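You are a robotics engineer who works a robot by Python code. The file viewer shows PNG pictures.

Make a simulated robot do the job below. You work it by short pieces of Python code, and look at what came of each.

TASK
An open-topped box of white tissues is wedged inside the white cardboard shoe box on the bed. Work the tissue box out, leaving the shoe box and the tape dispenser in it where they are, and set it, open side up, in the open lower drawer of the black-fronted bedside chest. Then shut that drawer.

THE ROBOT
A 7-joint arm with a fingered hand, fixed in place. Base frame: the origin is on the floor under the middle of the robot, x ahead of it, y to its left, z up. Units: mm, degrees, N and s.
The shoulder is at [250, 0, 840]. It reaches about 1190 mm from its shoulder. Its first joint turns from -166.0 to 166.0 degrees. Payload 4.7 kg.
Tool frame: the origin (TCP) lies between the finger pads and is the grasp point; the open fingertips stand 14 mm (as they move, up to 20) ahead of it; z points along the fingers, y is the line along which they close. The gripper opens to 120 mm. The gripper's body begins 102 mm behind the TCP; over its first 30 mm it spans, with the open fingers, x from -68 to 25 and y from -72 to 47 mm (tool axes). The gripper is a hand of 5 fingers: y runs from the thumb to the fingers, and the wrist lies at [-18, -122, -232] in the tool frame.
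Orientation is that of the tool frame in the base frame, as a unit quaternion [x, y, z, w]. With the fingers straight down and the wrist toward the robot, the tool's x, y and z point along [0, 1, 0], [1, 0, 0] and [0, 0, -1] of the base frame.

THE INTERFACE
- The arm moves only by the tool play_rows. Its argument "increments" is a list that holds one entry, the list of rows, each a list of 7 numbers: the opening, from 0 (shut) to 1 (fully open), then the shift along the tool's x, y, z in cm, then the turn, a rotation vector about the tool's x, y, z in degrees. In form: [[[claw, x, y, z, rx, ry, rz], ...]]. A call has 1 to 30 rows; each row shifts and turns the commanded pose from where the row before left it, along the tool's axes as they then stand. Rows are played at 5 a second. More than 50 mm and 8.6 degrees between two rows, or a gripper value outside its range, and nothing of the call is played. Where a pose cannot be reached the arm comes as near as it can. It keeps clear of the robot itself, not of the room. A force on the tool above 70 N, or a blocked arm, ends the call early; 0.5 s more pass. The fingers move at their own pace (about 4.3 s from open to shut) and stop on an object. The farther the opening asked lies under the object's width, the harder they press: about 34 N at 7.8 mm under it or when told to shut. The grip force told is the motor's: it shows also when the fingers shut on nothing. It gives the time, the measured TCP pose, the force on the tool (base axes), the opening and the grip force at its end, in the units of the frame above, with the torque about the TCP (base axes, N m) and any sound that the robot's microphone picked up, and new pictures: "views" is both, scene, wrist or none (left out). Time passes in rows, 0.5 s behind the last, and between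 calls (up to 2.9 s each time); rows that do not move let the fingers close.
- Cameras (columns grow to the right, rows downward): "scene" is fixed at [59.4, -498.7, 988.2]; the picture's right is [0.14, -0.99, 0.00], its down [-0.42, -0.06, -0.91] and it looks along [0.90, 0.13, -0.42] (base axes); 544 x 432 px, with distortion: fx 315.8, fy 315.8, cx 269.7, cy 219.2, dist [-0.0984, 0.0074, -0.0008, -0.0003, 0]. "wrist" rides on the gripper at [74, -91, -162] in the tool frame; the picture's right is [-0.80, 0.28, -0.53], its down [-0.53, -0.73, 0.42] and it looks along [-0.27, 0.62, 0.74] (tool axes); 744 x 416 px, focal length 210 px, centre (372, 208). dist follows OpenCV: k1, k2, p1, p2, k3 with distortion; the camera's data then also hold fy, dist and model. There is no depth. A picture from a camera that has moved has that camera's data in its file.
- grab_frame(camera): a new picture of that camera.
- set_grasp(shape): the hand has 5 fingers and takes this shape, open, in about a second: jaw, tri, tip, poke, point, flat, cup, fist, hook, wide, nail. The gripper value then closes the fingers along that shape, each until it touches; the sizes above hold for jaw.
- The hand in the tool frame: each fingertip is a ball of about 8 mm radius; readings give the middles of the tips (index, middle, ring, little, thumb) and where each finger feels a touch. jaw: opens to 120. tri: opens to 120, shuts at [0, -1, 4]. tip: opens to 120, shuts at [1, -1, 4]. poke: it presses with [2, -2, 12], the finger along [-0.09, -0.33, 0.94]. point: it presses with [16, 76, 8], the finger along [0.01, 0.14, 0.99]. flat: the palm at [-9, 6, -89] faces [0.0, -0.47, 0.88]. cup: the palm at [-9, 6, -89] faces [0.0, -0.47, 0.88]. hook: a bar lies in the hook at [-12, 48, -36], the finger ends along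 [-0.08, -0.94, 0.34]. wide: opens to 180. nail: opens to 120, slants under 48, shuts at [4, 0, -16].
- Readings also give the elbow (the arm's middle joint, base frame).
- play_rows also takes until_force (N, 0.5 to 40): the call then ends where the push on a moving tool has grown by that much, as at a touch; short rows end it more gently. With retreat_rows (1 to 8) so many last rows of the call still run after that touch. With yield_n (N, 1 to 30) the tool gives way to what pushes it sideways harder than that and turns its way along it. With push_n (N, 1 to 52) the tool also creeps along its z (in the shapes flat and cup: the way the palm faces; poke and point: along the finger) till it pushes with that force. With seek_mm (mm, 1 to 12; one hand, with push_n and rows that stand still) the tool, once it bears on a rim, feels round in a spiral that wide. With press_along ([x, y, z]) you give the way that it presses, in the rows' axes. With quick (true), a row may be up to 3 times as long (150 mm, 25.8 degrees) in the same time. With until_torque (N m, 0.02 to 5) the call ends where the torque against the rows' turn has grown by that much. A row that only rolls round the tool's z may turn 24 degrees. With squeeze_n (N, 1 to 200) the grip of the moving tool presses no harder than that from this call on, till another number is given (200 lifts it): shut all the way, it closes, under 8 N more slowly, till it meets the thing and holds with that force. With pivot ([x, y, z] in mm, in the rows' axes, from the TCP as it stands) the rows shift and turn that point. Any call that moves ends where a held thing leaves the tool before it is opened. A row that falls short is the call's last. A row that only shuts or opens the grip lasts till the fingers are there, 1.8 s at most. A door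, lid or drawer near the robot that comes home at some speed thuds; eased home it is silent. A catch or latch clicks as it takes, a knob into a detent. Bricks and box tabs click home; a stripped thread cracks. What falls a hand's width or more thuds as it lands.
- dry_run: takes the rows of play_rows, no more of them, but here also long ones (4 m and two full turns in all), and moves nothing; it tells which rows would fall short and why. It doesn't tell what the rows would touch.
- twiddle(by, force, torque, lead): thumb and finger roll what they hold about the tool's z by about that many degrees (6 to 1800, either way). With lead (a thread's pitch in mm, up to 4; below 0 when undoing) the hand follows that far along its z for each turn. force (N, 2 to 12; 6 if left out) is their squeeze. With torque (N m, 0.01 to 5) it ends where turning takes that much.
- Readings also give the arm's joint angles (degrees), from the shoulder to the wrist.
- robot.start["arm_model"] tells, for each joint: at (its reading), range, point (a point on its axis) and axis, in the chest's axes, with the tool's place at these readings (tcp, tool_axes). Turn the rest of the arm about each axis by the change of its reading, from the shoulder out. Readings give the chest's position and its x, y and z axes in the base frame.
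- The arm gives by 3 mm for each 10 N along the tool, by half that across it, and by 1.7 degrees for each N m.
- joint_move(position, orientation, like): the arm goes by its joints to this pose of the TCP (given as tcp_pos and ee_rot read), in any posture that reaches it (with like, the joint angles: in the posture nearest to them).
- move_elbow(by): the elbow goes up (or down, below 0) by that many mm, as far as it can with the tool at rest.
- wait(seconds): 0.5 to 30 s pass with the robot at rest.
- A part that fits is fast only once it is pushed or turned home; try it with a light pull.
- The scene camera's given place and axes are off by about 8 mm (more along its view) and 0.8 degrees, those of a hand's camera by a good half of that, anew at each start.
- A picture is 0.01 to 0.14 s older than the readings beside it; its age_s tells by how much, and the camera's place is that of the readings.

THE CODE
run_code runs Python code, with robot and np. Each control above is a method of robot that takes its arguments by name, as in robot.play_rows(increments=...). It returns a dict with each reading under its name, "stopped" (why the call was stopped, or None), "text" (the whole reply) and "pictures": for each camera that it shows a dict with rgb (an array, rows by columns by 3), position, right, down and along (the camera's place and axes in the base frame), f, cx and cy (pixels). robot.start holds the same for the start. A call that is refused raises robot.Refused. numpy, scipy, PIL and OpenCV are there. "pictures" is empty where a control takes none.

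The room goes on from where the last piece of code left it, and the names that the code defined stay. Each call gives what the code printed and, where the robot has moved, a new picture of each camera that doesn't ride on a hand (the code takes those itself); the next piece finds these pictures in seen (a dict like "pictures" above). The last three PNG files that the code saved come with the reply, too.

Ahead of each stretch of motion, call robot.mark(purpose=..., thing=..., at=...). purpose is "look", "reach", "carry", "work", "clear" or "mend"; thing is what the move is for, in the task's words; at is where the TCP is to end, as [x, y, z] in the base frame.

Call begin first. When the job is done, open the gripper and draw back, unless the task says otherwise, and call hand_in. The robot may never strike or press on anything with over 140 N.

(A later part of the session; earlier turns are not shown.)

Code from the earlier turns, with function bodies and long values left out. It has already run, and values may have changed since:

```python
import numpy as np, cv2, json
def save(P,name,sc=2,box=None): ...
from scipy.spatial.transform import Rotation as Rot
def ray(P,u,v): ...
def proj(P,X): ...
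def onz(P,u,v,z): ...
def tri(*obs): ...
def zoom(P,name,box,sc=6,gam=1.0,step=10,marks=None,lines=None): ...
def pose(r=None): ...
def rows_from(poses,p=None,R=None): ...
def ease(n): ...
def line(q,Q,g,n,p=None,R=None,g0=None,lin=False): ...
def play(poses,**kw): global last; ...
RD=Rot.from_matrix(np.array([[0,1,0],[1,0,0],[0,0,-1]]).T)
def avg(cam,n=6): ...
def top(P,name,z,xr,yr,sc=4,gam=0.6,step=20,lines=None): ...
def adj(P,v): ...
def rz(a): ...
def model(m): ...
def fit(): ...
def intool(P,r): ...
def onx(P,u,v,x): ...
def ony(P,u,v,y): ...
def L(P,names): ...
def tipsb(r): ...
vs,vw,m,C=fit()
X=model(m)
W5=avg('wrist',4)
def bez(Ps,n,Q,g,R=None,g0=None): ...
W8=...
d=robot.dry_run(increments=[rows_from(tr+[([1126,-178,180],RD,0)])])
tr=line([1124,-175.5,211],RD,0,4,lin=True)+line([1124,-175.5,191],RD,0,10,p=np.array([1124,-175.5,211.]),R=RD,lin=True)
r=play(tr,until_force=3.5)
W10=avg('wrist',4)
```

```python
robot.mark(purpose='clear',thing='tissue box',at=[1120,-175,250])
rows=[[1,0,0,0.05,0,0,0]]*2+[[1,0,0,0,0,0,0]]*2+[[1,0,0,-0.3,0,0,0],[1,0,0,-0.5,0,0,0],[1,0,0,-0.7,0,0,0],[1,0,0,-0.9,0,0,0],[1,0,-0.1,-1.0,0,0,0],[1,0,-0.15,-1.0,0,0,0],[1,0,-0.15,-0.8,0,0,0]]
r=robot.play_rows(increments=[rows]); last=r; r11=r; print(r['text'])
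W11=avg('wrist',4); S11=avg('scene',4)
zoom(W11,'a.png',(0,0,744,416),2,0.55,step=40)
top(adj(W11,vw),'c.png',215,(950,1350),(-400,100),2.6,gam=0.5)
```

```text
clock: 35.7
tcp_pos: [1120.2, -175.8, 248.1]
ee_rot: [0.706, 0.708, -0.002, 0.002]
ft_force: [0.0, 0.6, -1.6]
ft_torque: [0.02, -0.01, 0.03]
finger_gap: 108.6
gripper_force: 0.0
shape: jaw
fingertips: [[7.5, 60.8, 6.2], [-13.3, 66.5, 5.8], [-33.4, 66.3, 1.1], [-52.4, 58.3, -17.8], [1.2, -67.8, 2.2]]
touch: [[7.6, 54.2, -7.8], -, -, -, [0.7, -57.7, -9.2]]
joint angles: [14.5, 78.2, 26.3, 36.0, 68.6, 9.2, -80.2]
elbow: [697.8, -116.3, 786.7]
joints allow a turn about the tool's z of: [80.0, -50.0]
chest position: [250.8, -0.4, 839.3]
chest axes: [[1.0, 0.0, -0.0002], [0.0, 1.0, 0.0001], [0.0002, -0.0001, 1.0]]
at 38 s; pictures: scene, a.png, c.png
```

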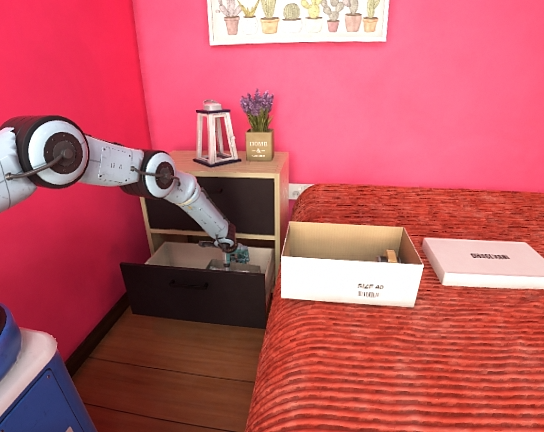

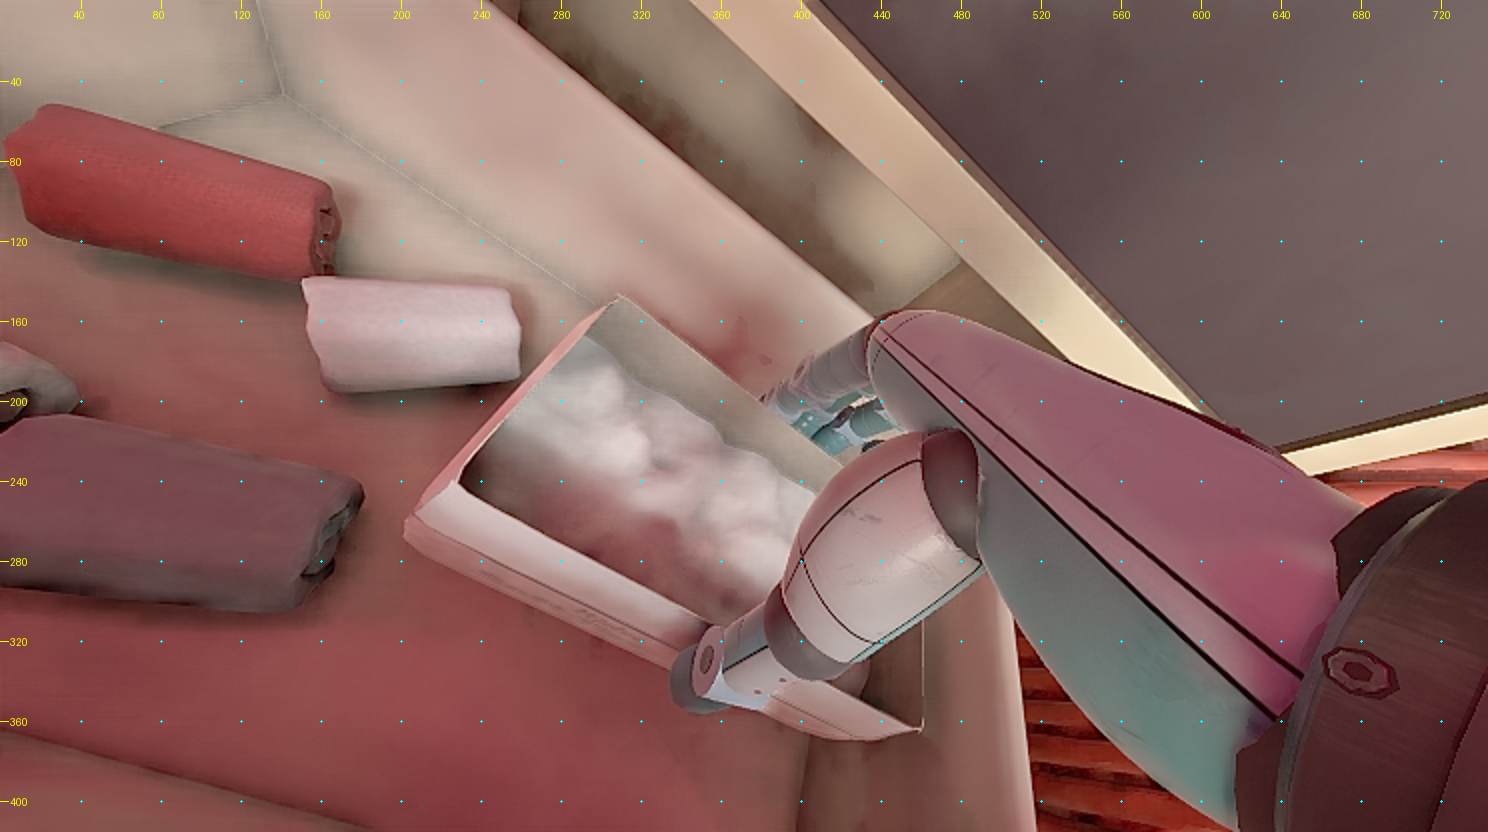

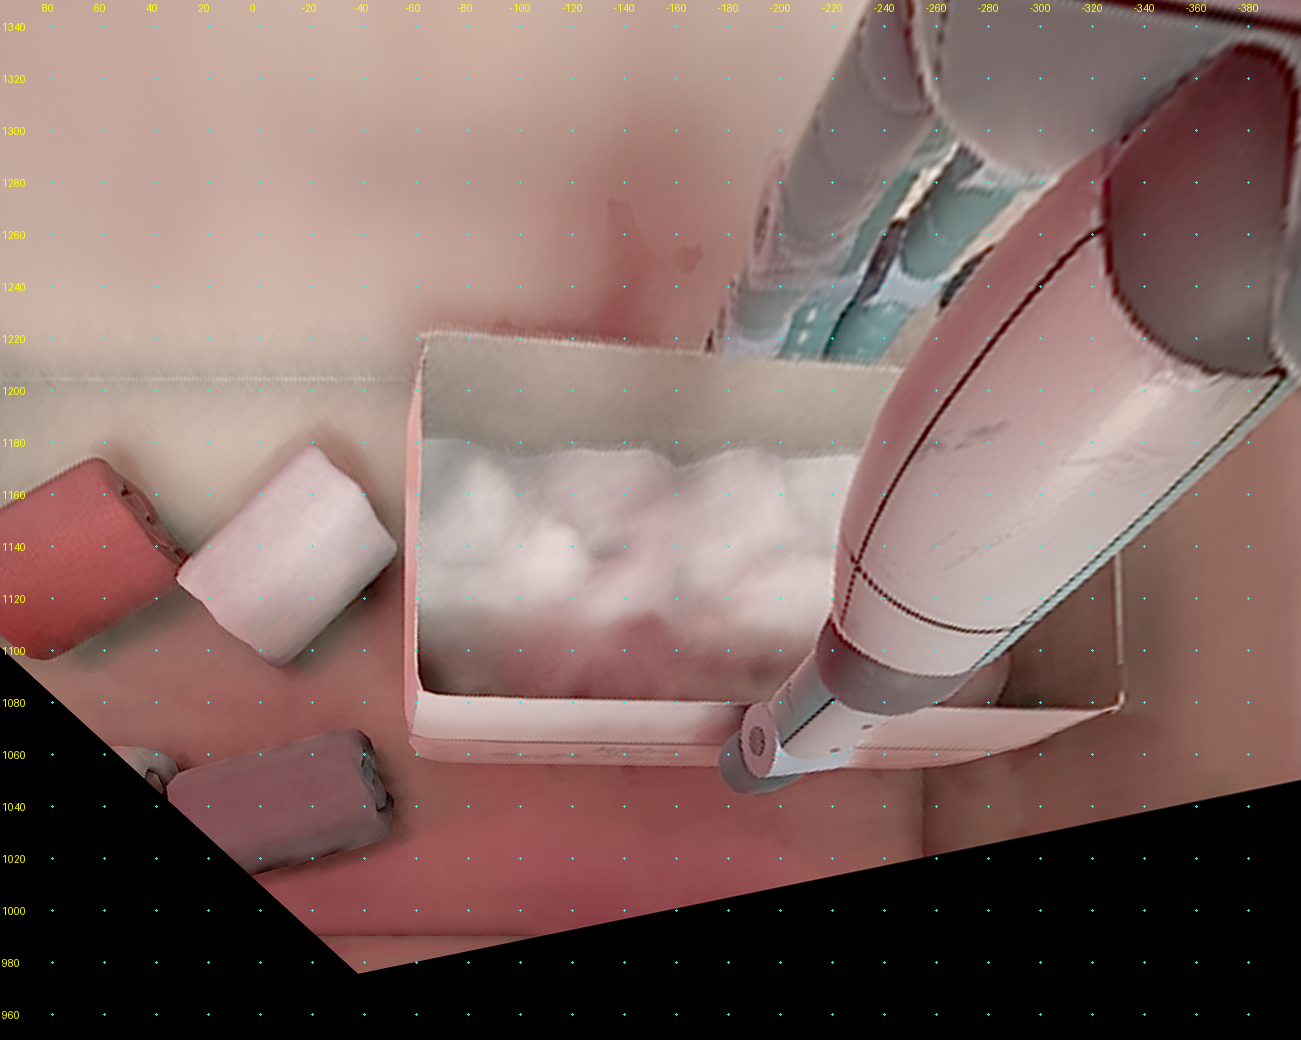

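```python
robot.mark(purpose='mend',thing='tissue box',at=[1123,-177,202])
tr=line([1123,-177,216],RD,1,7,lin=True)+line([1123,-177,198],RD,1,8,p=np.array([1123,-177,216.]),R=RD,lin=True)
r=play(tr,until_force=3.5); r12=r
W12=avg('wrist',4)
zoom(W12,'a.png',(0,0,744,416),2,0.55,step=40,marks=proj(adj(W5,vw),[X[k] for k in ('tFL','tFR','tNL','tNR')]).tolist())
top(adj(W12,vw),'c.png',213,(950,1350),(-400,100),2.6,gam=0.5)
```

```text
clock: 41.5
tcp_pos: [1121.4, -175.6, 197.8]
ee_rot: [0.707, 0.708, 0.0, -0.004]
ft_force: [-0.8, -0.6, -0.1]
ft_torque: [-0.01, 0.0, -0.01]
finger_gap: 109.7
gripper_force: 0.0
shape: jaw
fingertips: [[6.6, 69.0, 3.5], [-12.4, 67.3, 6.2], [-32.8, 67.1, 1.1], [-51.5, 61.2, -19.1], [2.1, -66.3, 1.9]]
touch: [-, -, -, -, [2.0, -56.5, -10.1]]
joint angles: [14.6, 88.3, 18.6, 33.0, 65.2, 10.0, -76.5]
elbow: [700.4, -119.5, 736.4]
joints allow a turn about the tool's z of: [70.0, -30.0]
chest position: [250.7, -0.4, 839.3]
chest axes: [[1.0, 0.0, -0.0002], [0.0, 1.0, 0.0], [0.0002, 0.0, 1.0]]
at 42 s; pictures: scene, a.png, c.png
```

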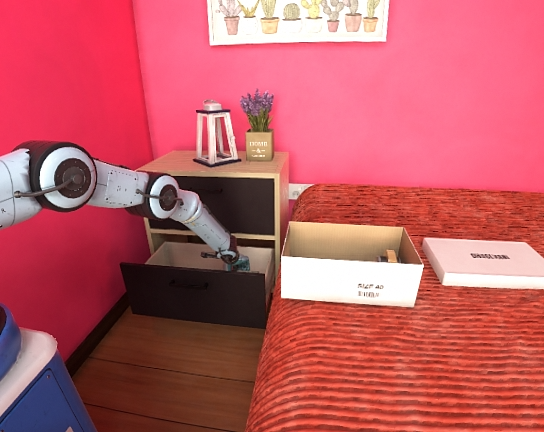

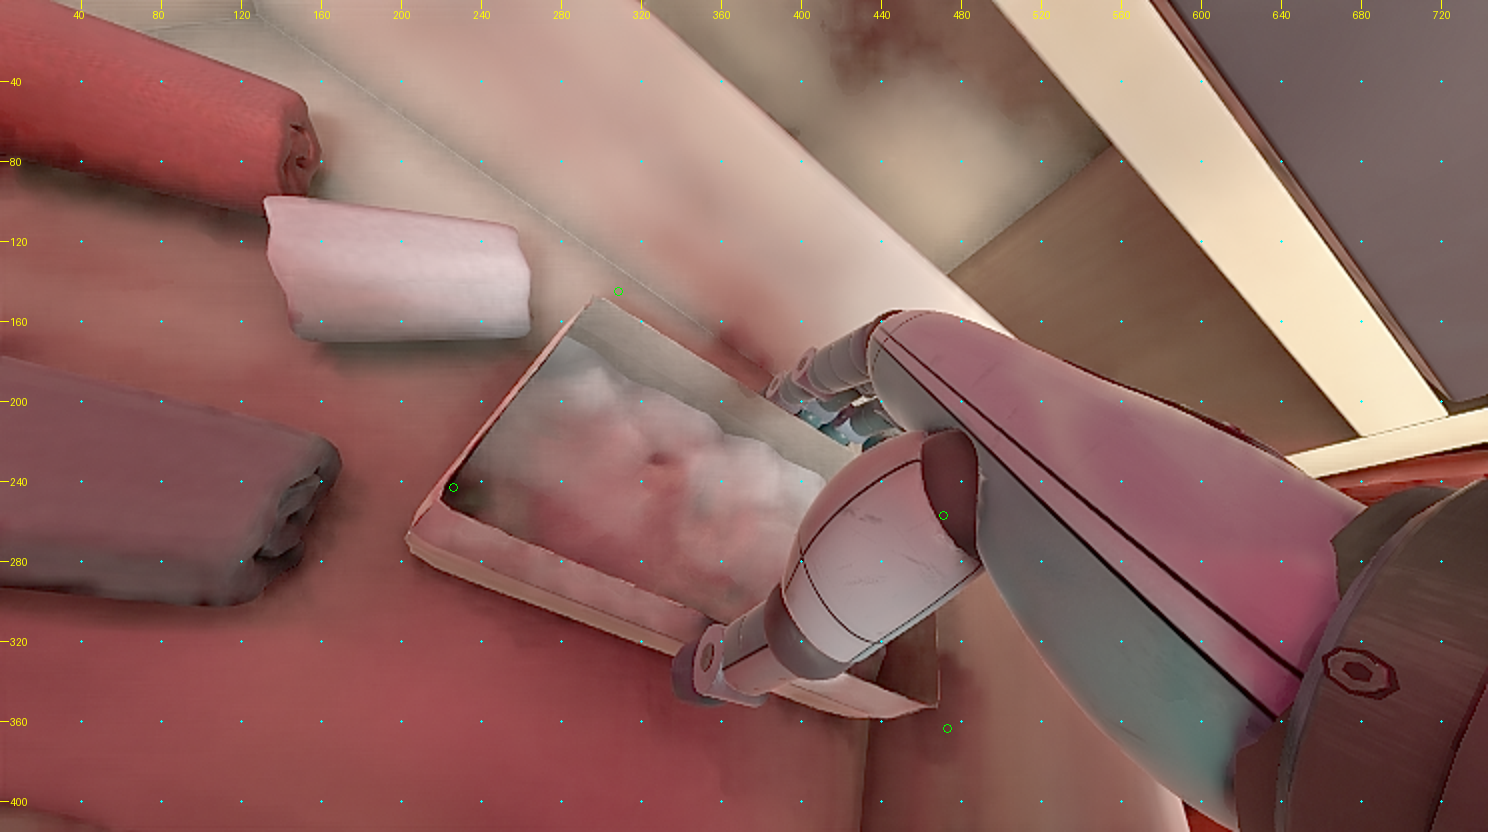

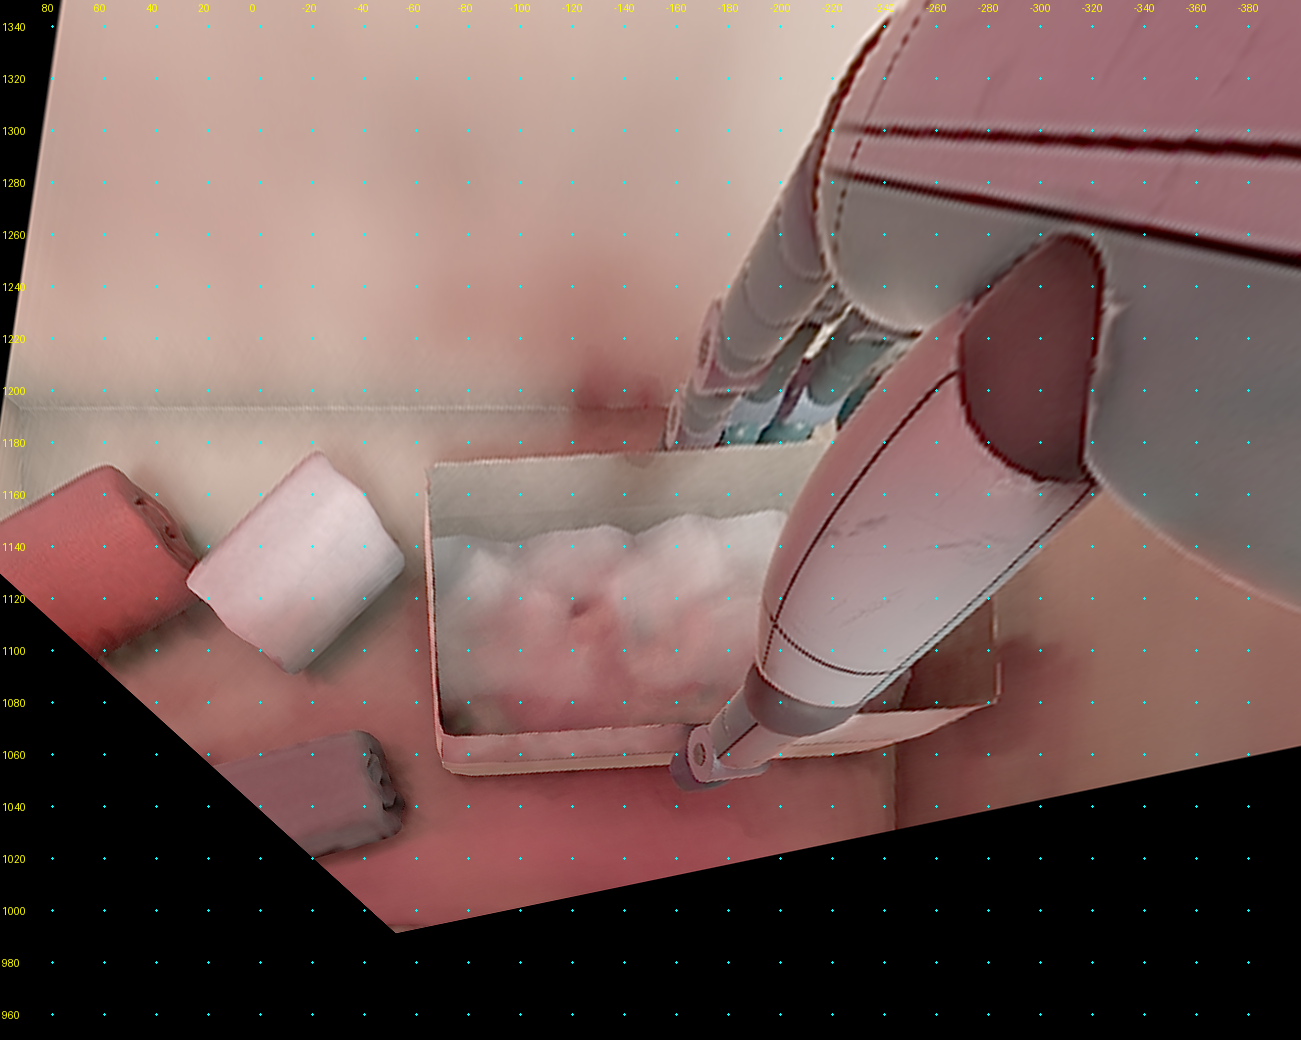

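```python
robot.mark(purpose='clear',thing='tissue box',at=[1110,-176,260])
r=robot.set_grasp(shape='wide'); last=r; r13=r; print(r['text'])
W13=avg('wrist',4)
zoom(W13,'a.png',(0,0,744,416),2,0.55,step=40)
```

```text
clock: 43.5
tcp_pos: [1122.0, -176.9, 198.0]
ee_rot: [0.707, 0.707, 0.001, -0.002]
ft_force: [-0.4, -0.2, 1.1]
ft_torque: [0.01, -0.02, 0.01]
finger_gap: 179.4
gripper_force: 0.0
shape: wide
fingertips: [[8.0, 98.1, -18.9], [-13.9, 96.9, -16.4], [-33.1, 96.1, -20.2], [-53.0, 88.5, -41.3], [-0.7, -100.3, -18.2]]
joint angles: [14.6, 88.5, 18.5, 32.9, 65.1, 10.0, -76.5]
elbow: [700.4, -119.5, 736.4]
chest position: [250.7, -0.4, 839.3]
chest axes: [[1.0, 0.0, -0.0002], [0.0, 1.0, 0.0], [0.0002, 0.0, 1.0]]
at 44 s; pictures: scene, a.png
```

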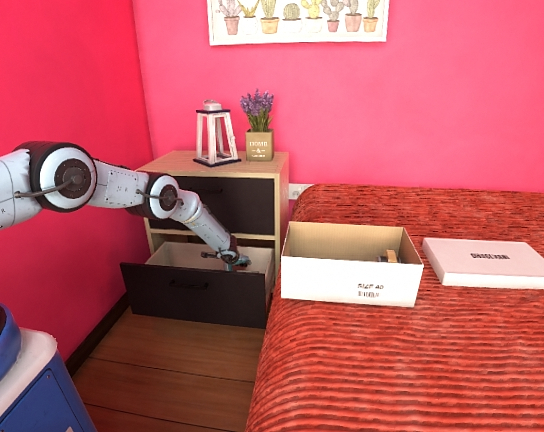

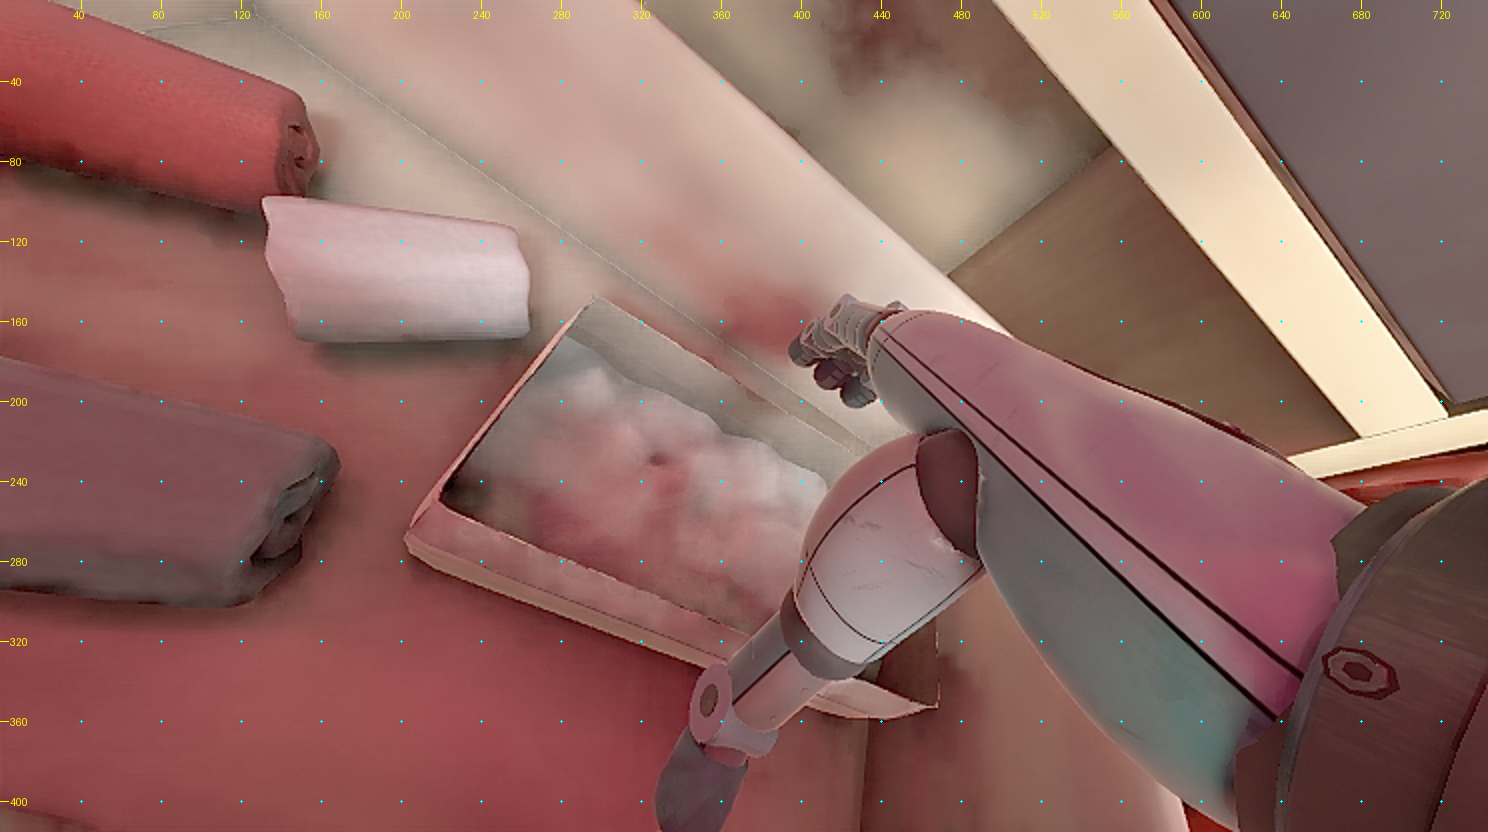

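```python
from scipy.interpolate import PchipInterpolator
def RP(a): return Rot.from_euler('y',-a,degrees=True)*RD
def spl(W,g):
    W=np.array(W,float); f=PchipInterpolator(W[:,0],W[:,1:]); 
    return [(f(i)[:3],RP(f(i)[3]),g(i) if callable(g) else g) for i in range(1,int(W[-1,0])+1)]
jaw=[([-13,68,5],8),([-13,77,-15],9),([-13,72,-40],9),([-13,40,-90],15),([0,-69,3],10),([0,-62,-26],10)]
wide=[([-13,98,-17],8),([-13,104,-38],9),([-13,92,-62],9),([-13,45,-95],15),([0,-100,-18],10),([0,-85,-42],10)]
body=[([-18,-122,-232],62),([-18,-75,-170],38),([78,-90,-165],22)]
boxes={'panel':([944,-342,110],[960,216,353]),'inner':([960,-330,130],[975,205,272]),'chest':([1204,-364,357],[1580,238,646]),'tis':([1058,-297,139],[1192,-55,214]),'handle':([912,-137,290],[944,10,310])}
def clear(p,R,w):
    sp=[(np.array(a[0])*(1-w)+np.array(b[0])*w,a[1]) for a,b in zip(jaw,wide)]+body
    return {k:round(min(np.linalg.norm((q:=p+R.apply(c))-np.clip(q,*b))-rr for c,rr in sp)) for k,b in boxes.items()}
p=pose()[0]
tr=spl([[0,*p,0],[1,1121,-177,202,0],[4,1109,-177,234,0],[7,1088,-177,278,0],[10,1076,-177,340,2],[13,1052,-177,410,10],[15,1022,-177,438,16],[17,1005,-177,444,19]],lambda i:1 if i<2 else 0.667)
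for i,(q,Q,g) in enumerate(tr): print(q.round(0),clear(q,Q,np.clip(1-(i-2)/11,0,1)))
d=robot.dry_run(increments=[rows_from(tr)]); print(d['text'])
```

```text
[1121. -177.  202.] {'panel': 28, 'inner': 36, 'chest': 56, 'tis': 19, 'handle': 82}
[1118. -177.  210.] {'panel': 34, 'inner': 33, 'chest': 51, 'tis': 20, 'handle': 84}
[1114. -177.  221.] {'panel': 43, 'inner': 29, 'chest': 46, 'tis': 24, 'handle': 85}
[1109. -177.  234.] {'panel': 42, 'inner': 27, 'chest': 43, 'tis': 29, 'handle': 78}
[1102. -177.  247.] {'panel': 38, 'inner': 23, 'chest': 45, 'tis': 38, 'handle': 71}
[1095. -177.  262.] {'panel': 33, 'inner': 18, 'chest': 36, 'tis': 51, 'handle': 63}
[1088. -177.  278.] {'panel': 29, 'inner': 19, 'chest': 31, 'tis': 65, 'handle': 58}
[1084. -177.  297.] {'panel': 28, 'inner': 30, 'chest': 29, 'tis': 82, 'handle': 57}
[1080. -177.  318.] {'panel': 27, 'inner': 46, 'chest': 28, 'tis': 102, 'handle': 58}
[1076. -177.  340.] {'panel': 26, 'inner': 63, 'chest': 33, 'tis': 124, 'handle': 63}
[1070. -177.  364.] {'panel': 23, 'inner': 81, 'chest': 43, 'tis': 148, 'handle': 71}
[1062. -177.  389.] {'panel': 29, 'inner': 100, 'chest': 54, 'tis': 171, 'handle': 82}
[1052. -177.  410.] {'panel': 38, 'inner': 115, 'chest': 68, 'tis': 188, 'handle': 92}
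[1037. -177.  427.] {'panel': 46, 'inner': 126, 'chest': 86, 'tis': 203, 'handle': 99}
[1022. -177.  438.] {'panel': 53, 'inner': 134, 'chest': 103, 'tis': 216, 'handle': 104}
[1012. -177.  442.] {'panel': 55, 'inner': 137, 'chest': 114, 'tis': 222, 'handle': 105}
[1005. -177.  444.] {'panel': 56, 'inner': 138, 'chest': 122, 'tis': 226, 'handle': 106}
every row is in reach
fingertips at the last pose, as now bent (base frame): [[1092.0, -168.0, 495.0], [1091.0, -190.0, 493.0], [1090.0, -209.0, 495.0], [1076.0, -229.0, 513.0], [905.0, -177.0, 430.0]]
at 44 s; pictures: scene
```

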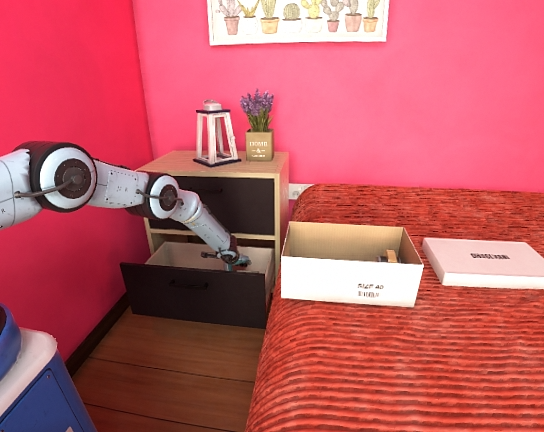

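```python
robot.mark(purpose='clear',thing='tissue box',at=[1005,-177,444])
r=play(tr); r14=r
W14=avg('wrist',4); S14=avg('scene',4)
zoom(W14,'a.png',(0,0,744,416),2,0.55,step=40,marks=proj(adj(W14,vw),[X[k] for k in ('dr_TR','up_BR','up_TR','up_BL','ch_TR')]).tolist())
zoom(S14,'b.png',(100,140,330,340),5,0.7)
for a in (30,35,40,45):
    d=robot.dry_run(increments=[rows_from([([880,-177,400],RP(a),.667),([860,-177,275],RP(a),.667),([1000,-177,275],RP(a),.667),([1160,-177,275],RP(a),.667)])]); print(a,d['text'])
```

```text
clock: 47.5
tcp_pos: [1006.0, -175.1, 444.3]
ee_rot: [0.699, 0.697, 0.115, 0.117]
ft_force: [1.1, -0.2, -0.3]
ft_torque: [-0.01, 0.02, 0.01]
finger_gap: 120.2
gripper_force: 0.1
shape: wide
fingertips: [[7.2, 67.2, 4.1], [-12.9, 68.3, 5.1], [-33.1, 69.4, -0.6], [-51.9, 67.0, -21.5], [-0.2, -69.6, 2.4]]
joint angles: [18.9, 19.7, 95.1, 25.2, 131.8, 20.9, -144.5]
elbow: [519.6, -90.9, 929.2]
joints allow a turn about the tool's z of: [10.0, -150.0]
chest position: [250.7, -0.3, 839.3]
chest axes: [[1.0, 0.0, -0.0001], [0.0, 1.0, 0.0], [0.0001, 0.0, 1.0]]
30 every row is in reach
fingertips at the last pose, as now bent (base frame): [[1220.0, -170.0, 306.0], [1222.0, -190.0, 306.0], [1219.0, -210.0, 310.0], [1207.0, -228.0, 328.0], [1101.0, -177.0, 239.0]]
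35 every row is in reach
fingertips at the last pose, as now bent (base frame): [[1218.0, -170.0, 311.0], [1219.0, -190.0, 311.0], [1216.0, -210.0, 315.0], [1202.0, -228.0, 332.0], [1105.0, -177.0, 234.0]]
40 would fall short: row 2 (row 2: joint 3, 7 at its end (1 is at the shoulder); short by 21.0 mm and 2.0 degrees; another posture of the arm reaches the last pose)
fingertips at the last pose, as now bent (base frame): [[1214.0, -170.0, 316.0], [1216.0, -190.0, 316.0], [1212.0, -210.0, 320.0], [1197.0, -228.0, 336.0], [1109.0, -177.0, 229.0]]
45 would fall short: row 2 (row 2: joint 3, 7 at its end (1 is at the shoulder); short by 96.0 mm and 2.0 degrees; another posture of the arm reaches the last pose)
fingertips at the last pose, as now bent (base frame): [[1210.0, -170.0, 321.0], [1212.0, -190.0, 321.0], [1208.0, -210.0, 325.0], [1191.0, -228.0, 339.0], [1113.0, -177.0, 225.0]]
at 47 s; pictures: scene, a.png, b.png
```

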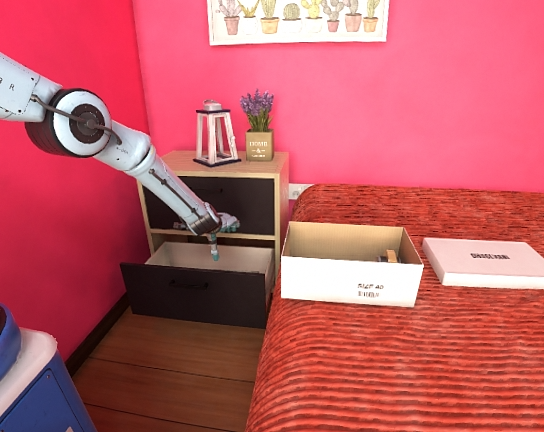

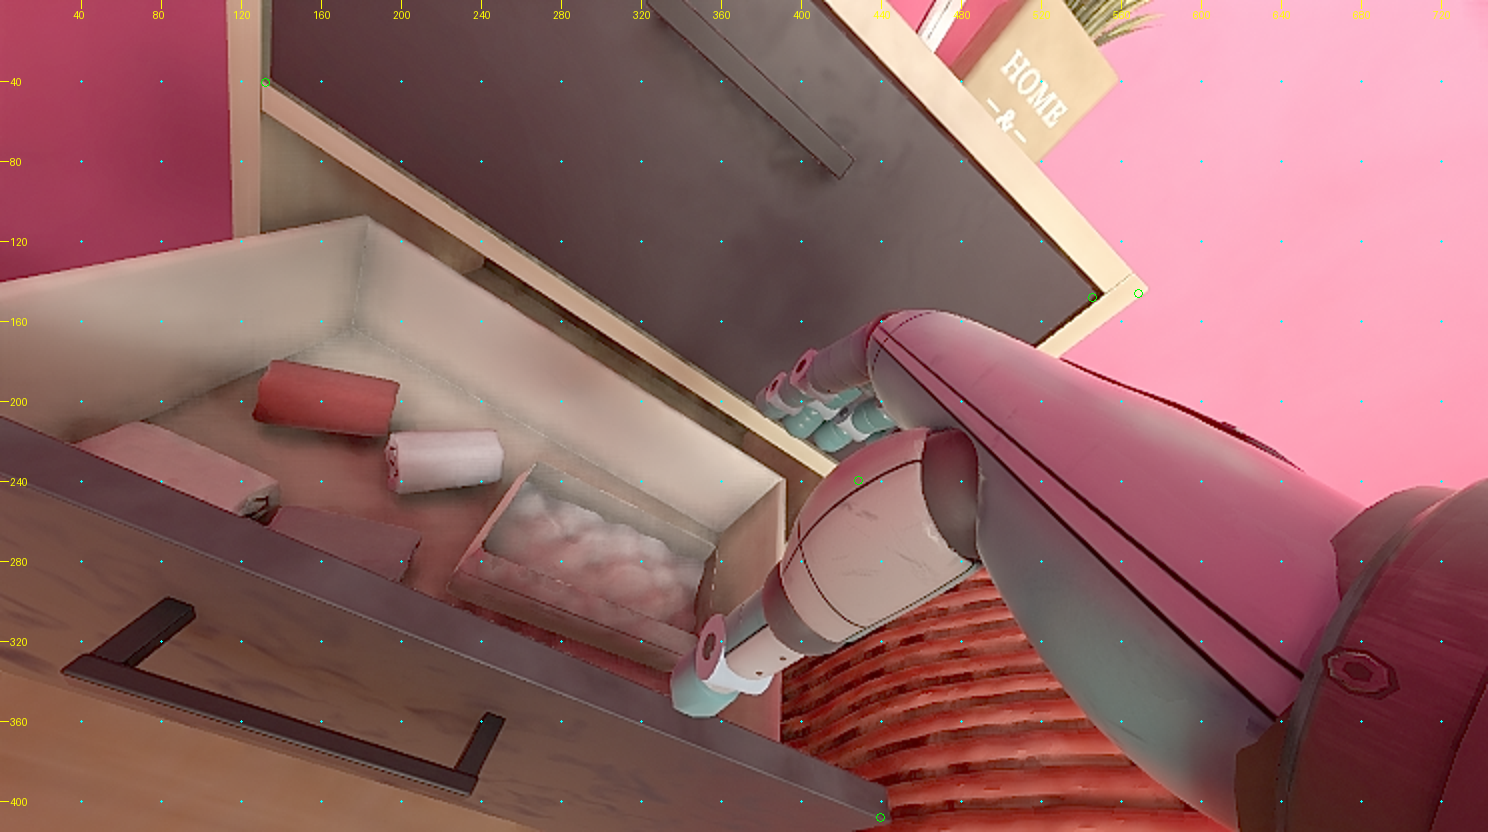

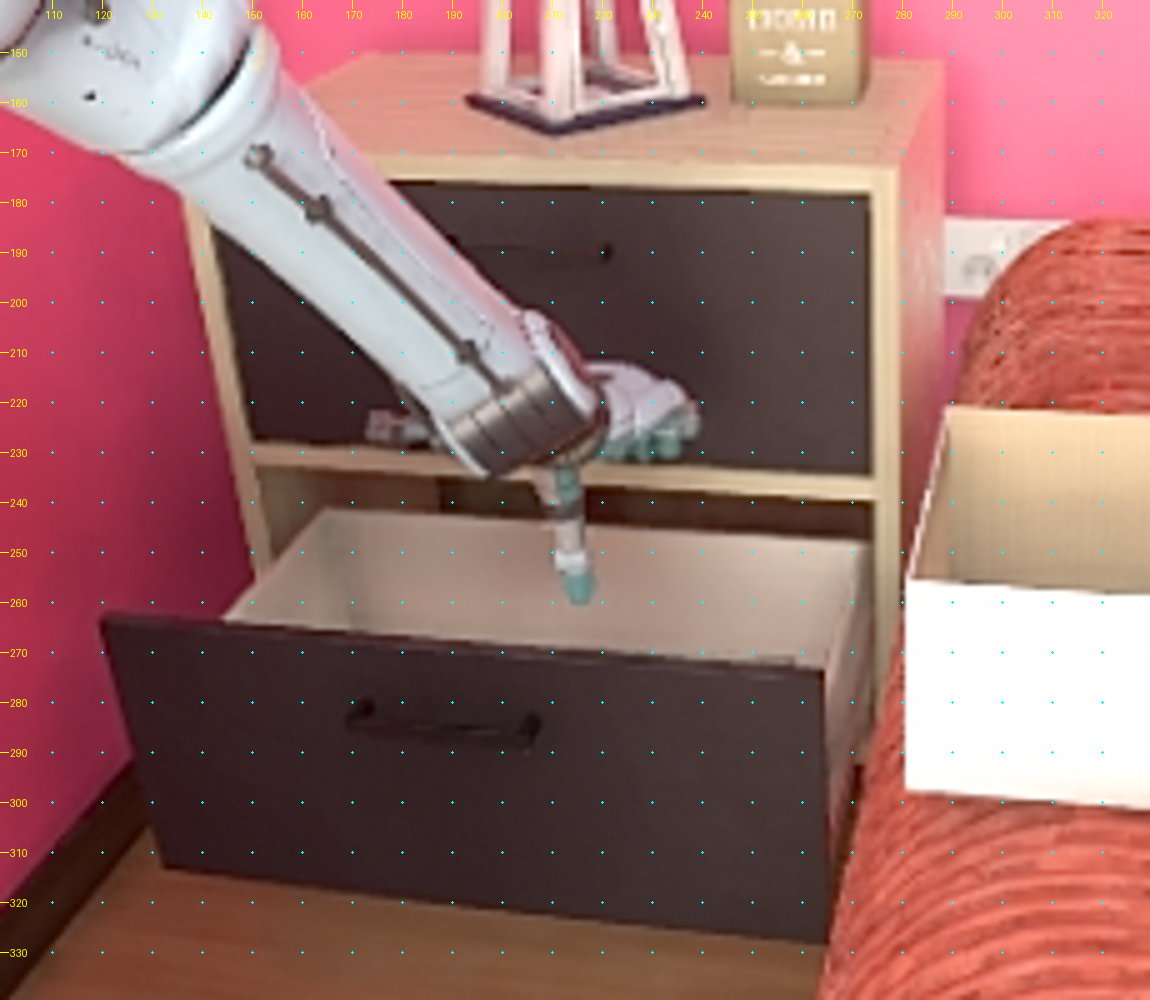

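```python
print(tri((adj(W14,vw),247,357),(adj(W8,vw),222,392)), tri((adj(W14,vw),236,397),(C['S'],205.5,289)))
p=pose()[0]
tr=spl([[0,*p,19],[1,1001,-176,444,19.5],[5,935,-178,430,24],[9,868,-180,378,28.5],[12,852,-182,315,30],[15,857,-182,277,30],[16,860,-182,274,30]],0.667)
cl=[clear(q,Q,0) for q,Q,g in tr]; print([(c['panel'],c['handle']) for c in cl])
d=robot.dry_run(increments=[rows_from(tr)]); print(d['text'])
if 'every row is in reach' in d['text'] and min(c['panel'] for c in cl)>10:
    robot.mark(purpose='reach',thing='lower drawer',at=[860,-182,274])
    r=play(tr); r15=r
    W15=avg('wrist',3)
    zoom(W15,'a.png',(0,0,744,416),2,0.55,step=40)
```

```text
(array([ 940.3, -127.6,  325.3]), [0.0, 0.0]) (array([ 917.9, -136.7,  298.1]), [2.1, 2.1])
[(56, 105), (55, 103), (58, 99), (65, 96), (75, 96), (86, 96), (74, 99), (60, 103), (47, 103), (32, 87), (22, 71), (23, 60), (22, 53), (20, 50), (18, 50), (15, 50)]
every row is in reach
fingertips at the last pose, as now bent (base frame): [[920.0, -176.0, 305.0], [922.0, -196.0, 305.0], [919.0, -216.0, 309.0], [907.0, -234.0, 327.0], [801.0, -183.0, 237.0]]
clock: 51.0
tcp_pos: [859.1, -183.1, 274.1]
ee_rot: [0.683, 0.684, 0.184, 0.179]
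ft_force: [0.3, 0.5, 0.1]
ft_torque: [-0.02, -0.01, -0.02]
finger_gap: 120.2
gripper_force: 0.0
shape: wide
fingertips: [[7.2, 67.2, 4.1], [-12.9, 68.3, 5.1], [-33.1, 69.4, -0.6], [-51.9, 67.0, -21.5], [-0.2, -69.6, 2.4]]
joint angles: [27.7, 39.7, 94.5, 33.1, 148.4, 55.8, -172.4]
elbow: [515.6, -141.7, 826.2]
joints allow a turn about the tool's z of: [10.0, 0.0]
chest position: [250.7, -0.4, 839.3]
chest axes: [[1.0, 0.0, -0.0001], [0.0, 1.0, 0.0001], [0.0001, -0.0001, 1.0]]
at 51 s; pictures: scene, a.png
```

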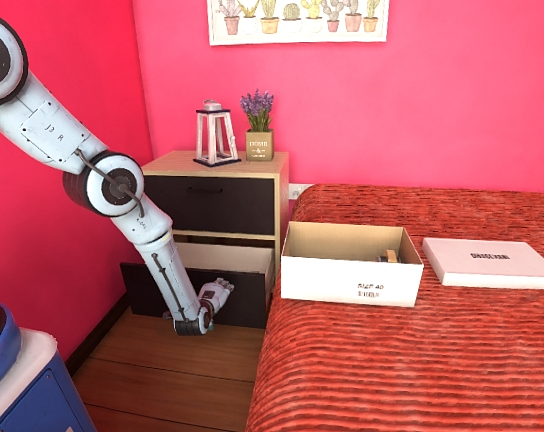

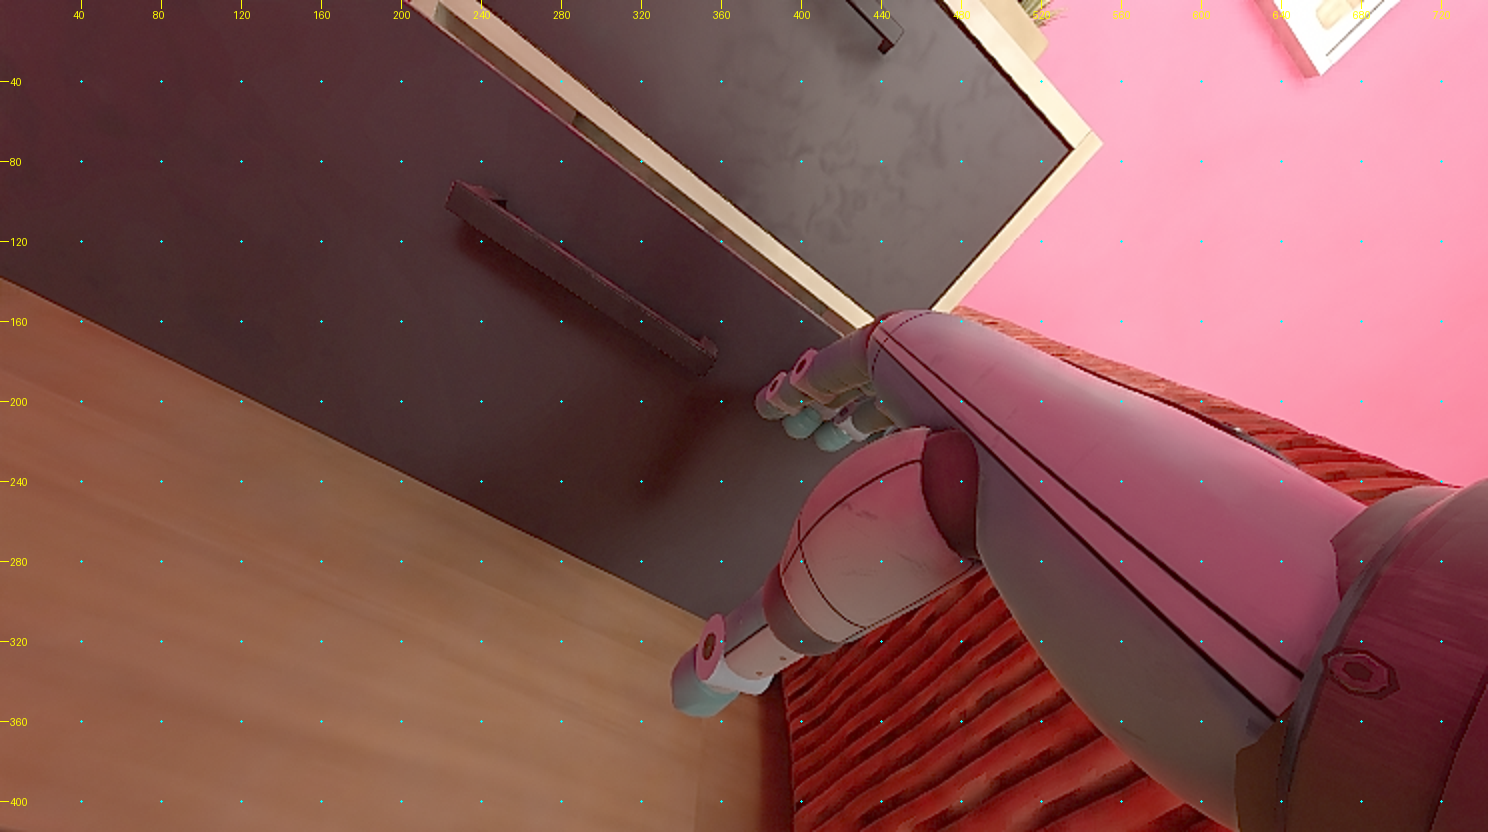

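```python
tr=line([1105,-182,273],RP(30),0.667,30)
d=robot.dry_run(increments=[rows_from(tr)]); print(d['text'])
if 'every row is in reach' in d['text']:
    robot.mark(purpose='work',thing='lower drawer',at=[1138,-182,273])
    r=play(tr); r16=r
    W16=avg('wrist',3); S16=avg('scene',3)
    zoom(W16,'a.png',(0,0,744,416),2,0.55,step=40)
    zoom(S16,'b.png',(100,140,330,340),5,0.7)
    print(tipsb(r))
```

```text
every row is in reach
fingertips at the last pose, as now bent (base frame): [[1166.0, -175.0, 305.0], [1167.0, -195.0, 305.0], [1165.0, -215.0, 310.0], [1152.0, -233.0, 328.0], [1047.0, -183.0, 237.0]]
clock: 57.6
tcp_pos: [1105.8, -182.2, 273.3]
ee_rot: [0.682, 0.684, 0.184, 0.183]
ft_force: [-2.2, 0.3, -0.6]
ft_torque: [0.0, -0.04, -0.04]
finger_gap: 119.4
gripper_force: 0.0
shape: wide
fingertips: [[7.5, 67.0, 3.8], [-12.7, 67.7, 4.4], [-33.1, 69.4, -0.6], [-51.9, 67.0, -21.5], [-0.2, -69.6, 2.4]]
touch: [[9.6, 74.5, 10.0], [-11.9, 74.2, 7.3], -, -, -]
joint angles: [17.6, 66.9, 62.2, 17.0, 151.2, 35.6, -163.1]
elbow: [619.3, -115.3, 748.9]
joints allow a turn about the tool's z of: [10.0, -140.0]
chest position: [250.7, -0.4, 839.3]
chest axes: [[1.0, -0.0001, -0.0002], [0.0001, 1.0, 0.0001], [0.0002, -0.0001, 1.0]]
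[[1165.66 -174.53  303.59]
 [1166.63 -194.73  303.41]
 [1165.66 -215.14  308.58]
 [1153.16 -233.99  325.45]
 [1046.77 -182.56  236.34]]
at 58 s; pictures: scene, a.png, b.png
```

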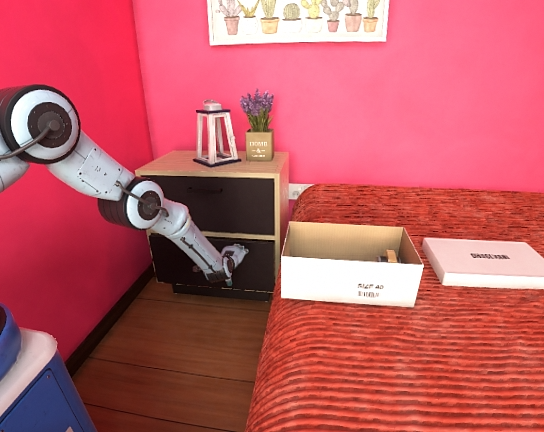

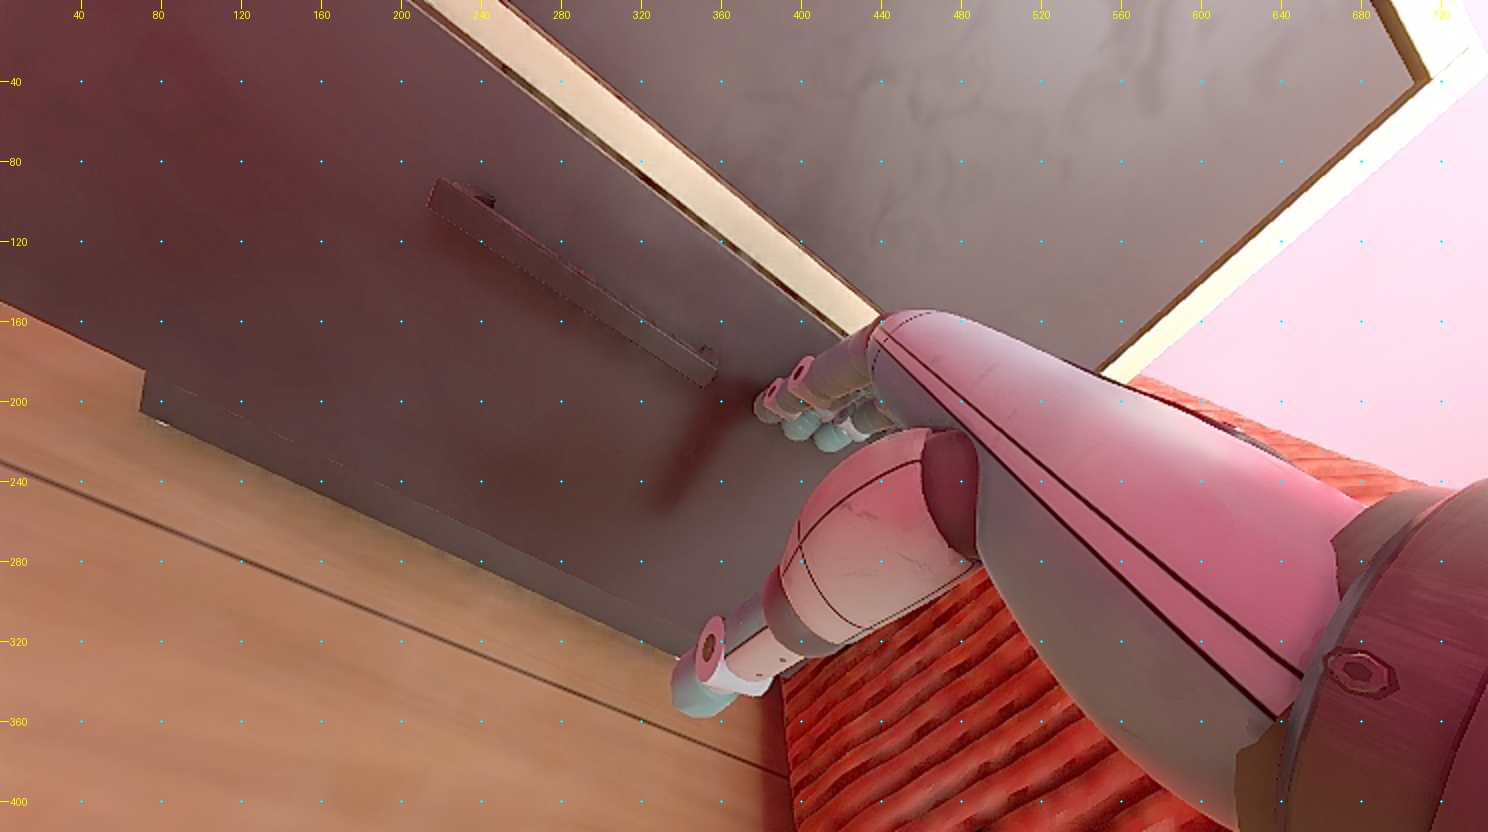

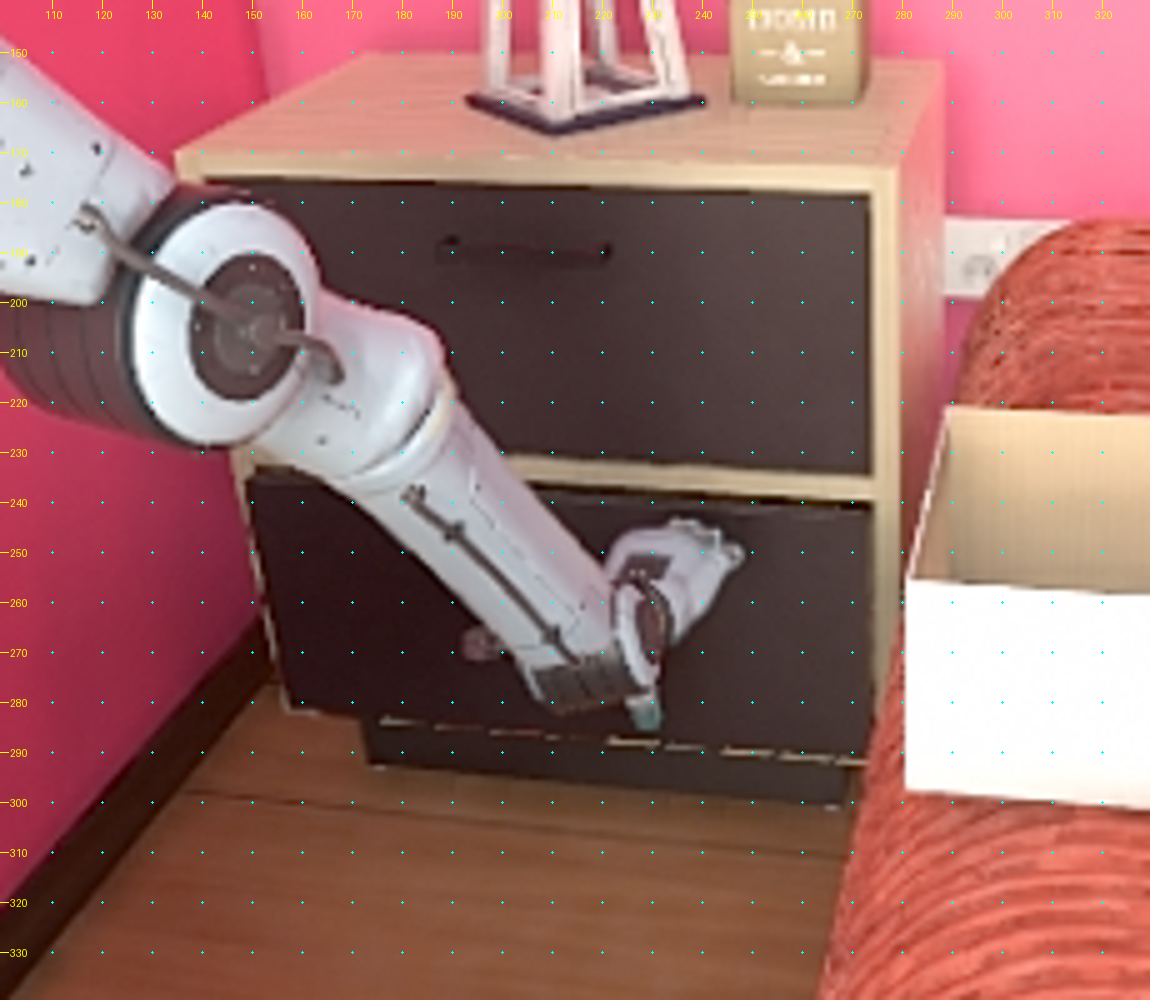

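```python
tr=line([1126,-182,273],RP(30),0.667,5,lin=True)+line([1148,-182,273],RP(30),0.667,11,p=np.array([1126,-182,273.]),R=RP(30),lin=True)
r=play(tr,until_force=8); r17=r
W17=avg('wrist',3); S17=avg('scene',3)
zoom(W17,'a.png',(0,0,744,416),2,0.55,step=40)
zoom(S17,'b.png',(100,140,330,340),5,0.7)
print(tipsb(r))
```

```text
clock: 60.6
tcp_pos: [1135.0, -183.0, 274.7]
ee_rot: [0.681, 0.682, 0.185, 0.192]
ft_force: [-3.2, 1.0, -0.1]
ft_torque: [0.0, -0.1, -0.04]
finger_gap: 117.7
gripper_force: 0.1
shape: wide
fingertips: [[6.9, 65.3, 4.0], [-12.8, 67.2, 5.5], [-33.1, 69.4, -0.6], [-51.9, 67.0, -21.5], [-0.2, -69.6, 2.4]]
touch: [-, [-10.4, 74.8, 8.4], -, -, -]
joint angles: [16.8, 71.7, 56.9, 14.3, 151.5, 33.3, -162.6]
elbow: [628.9, -115.6, 731.9]
joints allow a turn about the tool's z of: [10.0, -100.0]
chest position: [250.7, -0.4, 839.3]
chest axes: [[1.0, -0.0001, -0.0001], [0.0001, 1.0, 0.0], [0.0001, 0.0, 1.0]]
heard: thud
stopped in row 13: the force on the tool changed by as much as was asked; the commanded pose now lies on the row's line, as far along as the tool got
[[1193.08 -175.88  304.76]
 [1195.46 -195.58  304.64]
 [1194.19 -215.82  311.2 ]
 [1181.36 -234.43  328.09]
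 [1076.53 -183.5   236.88]]
at 61 s; pictures: scene, a.png, b.png
```

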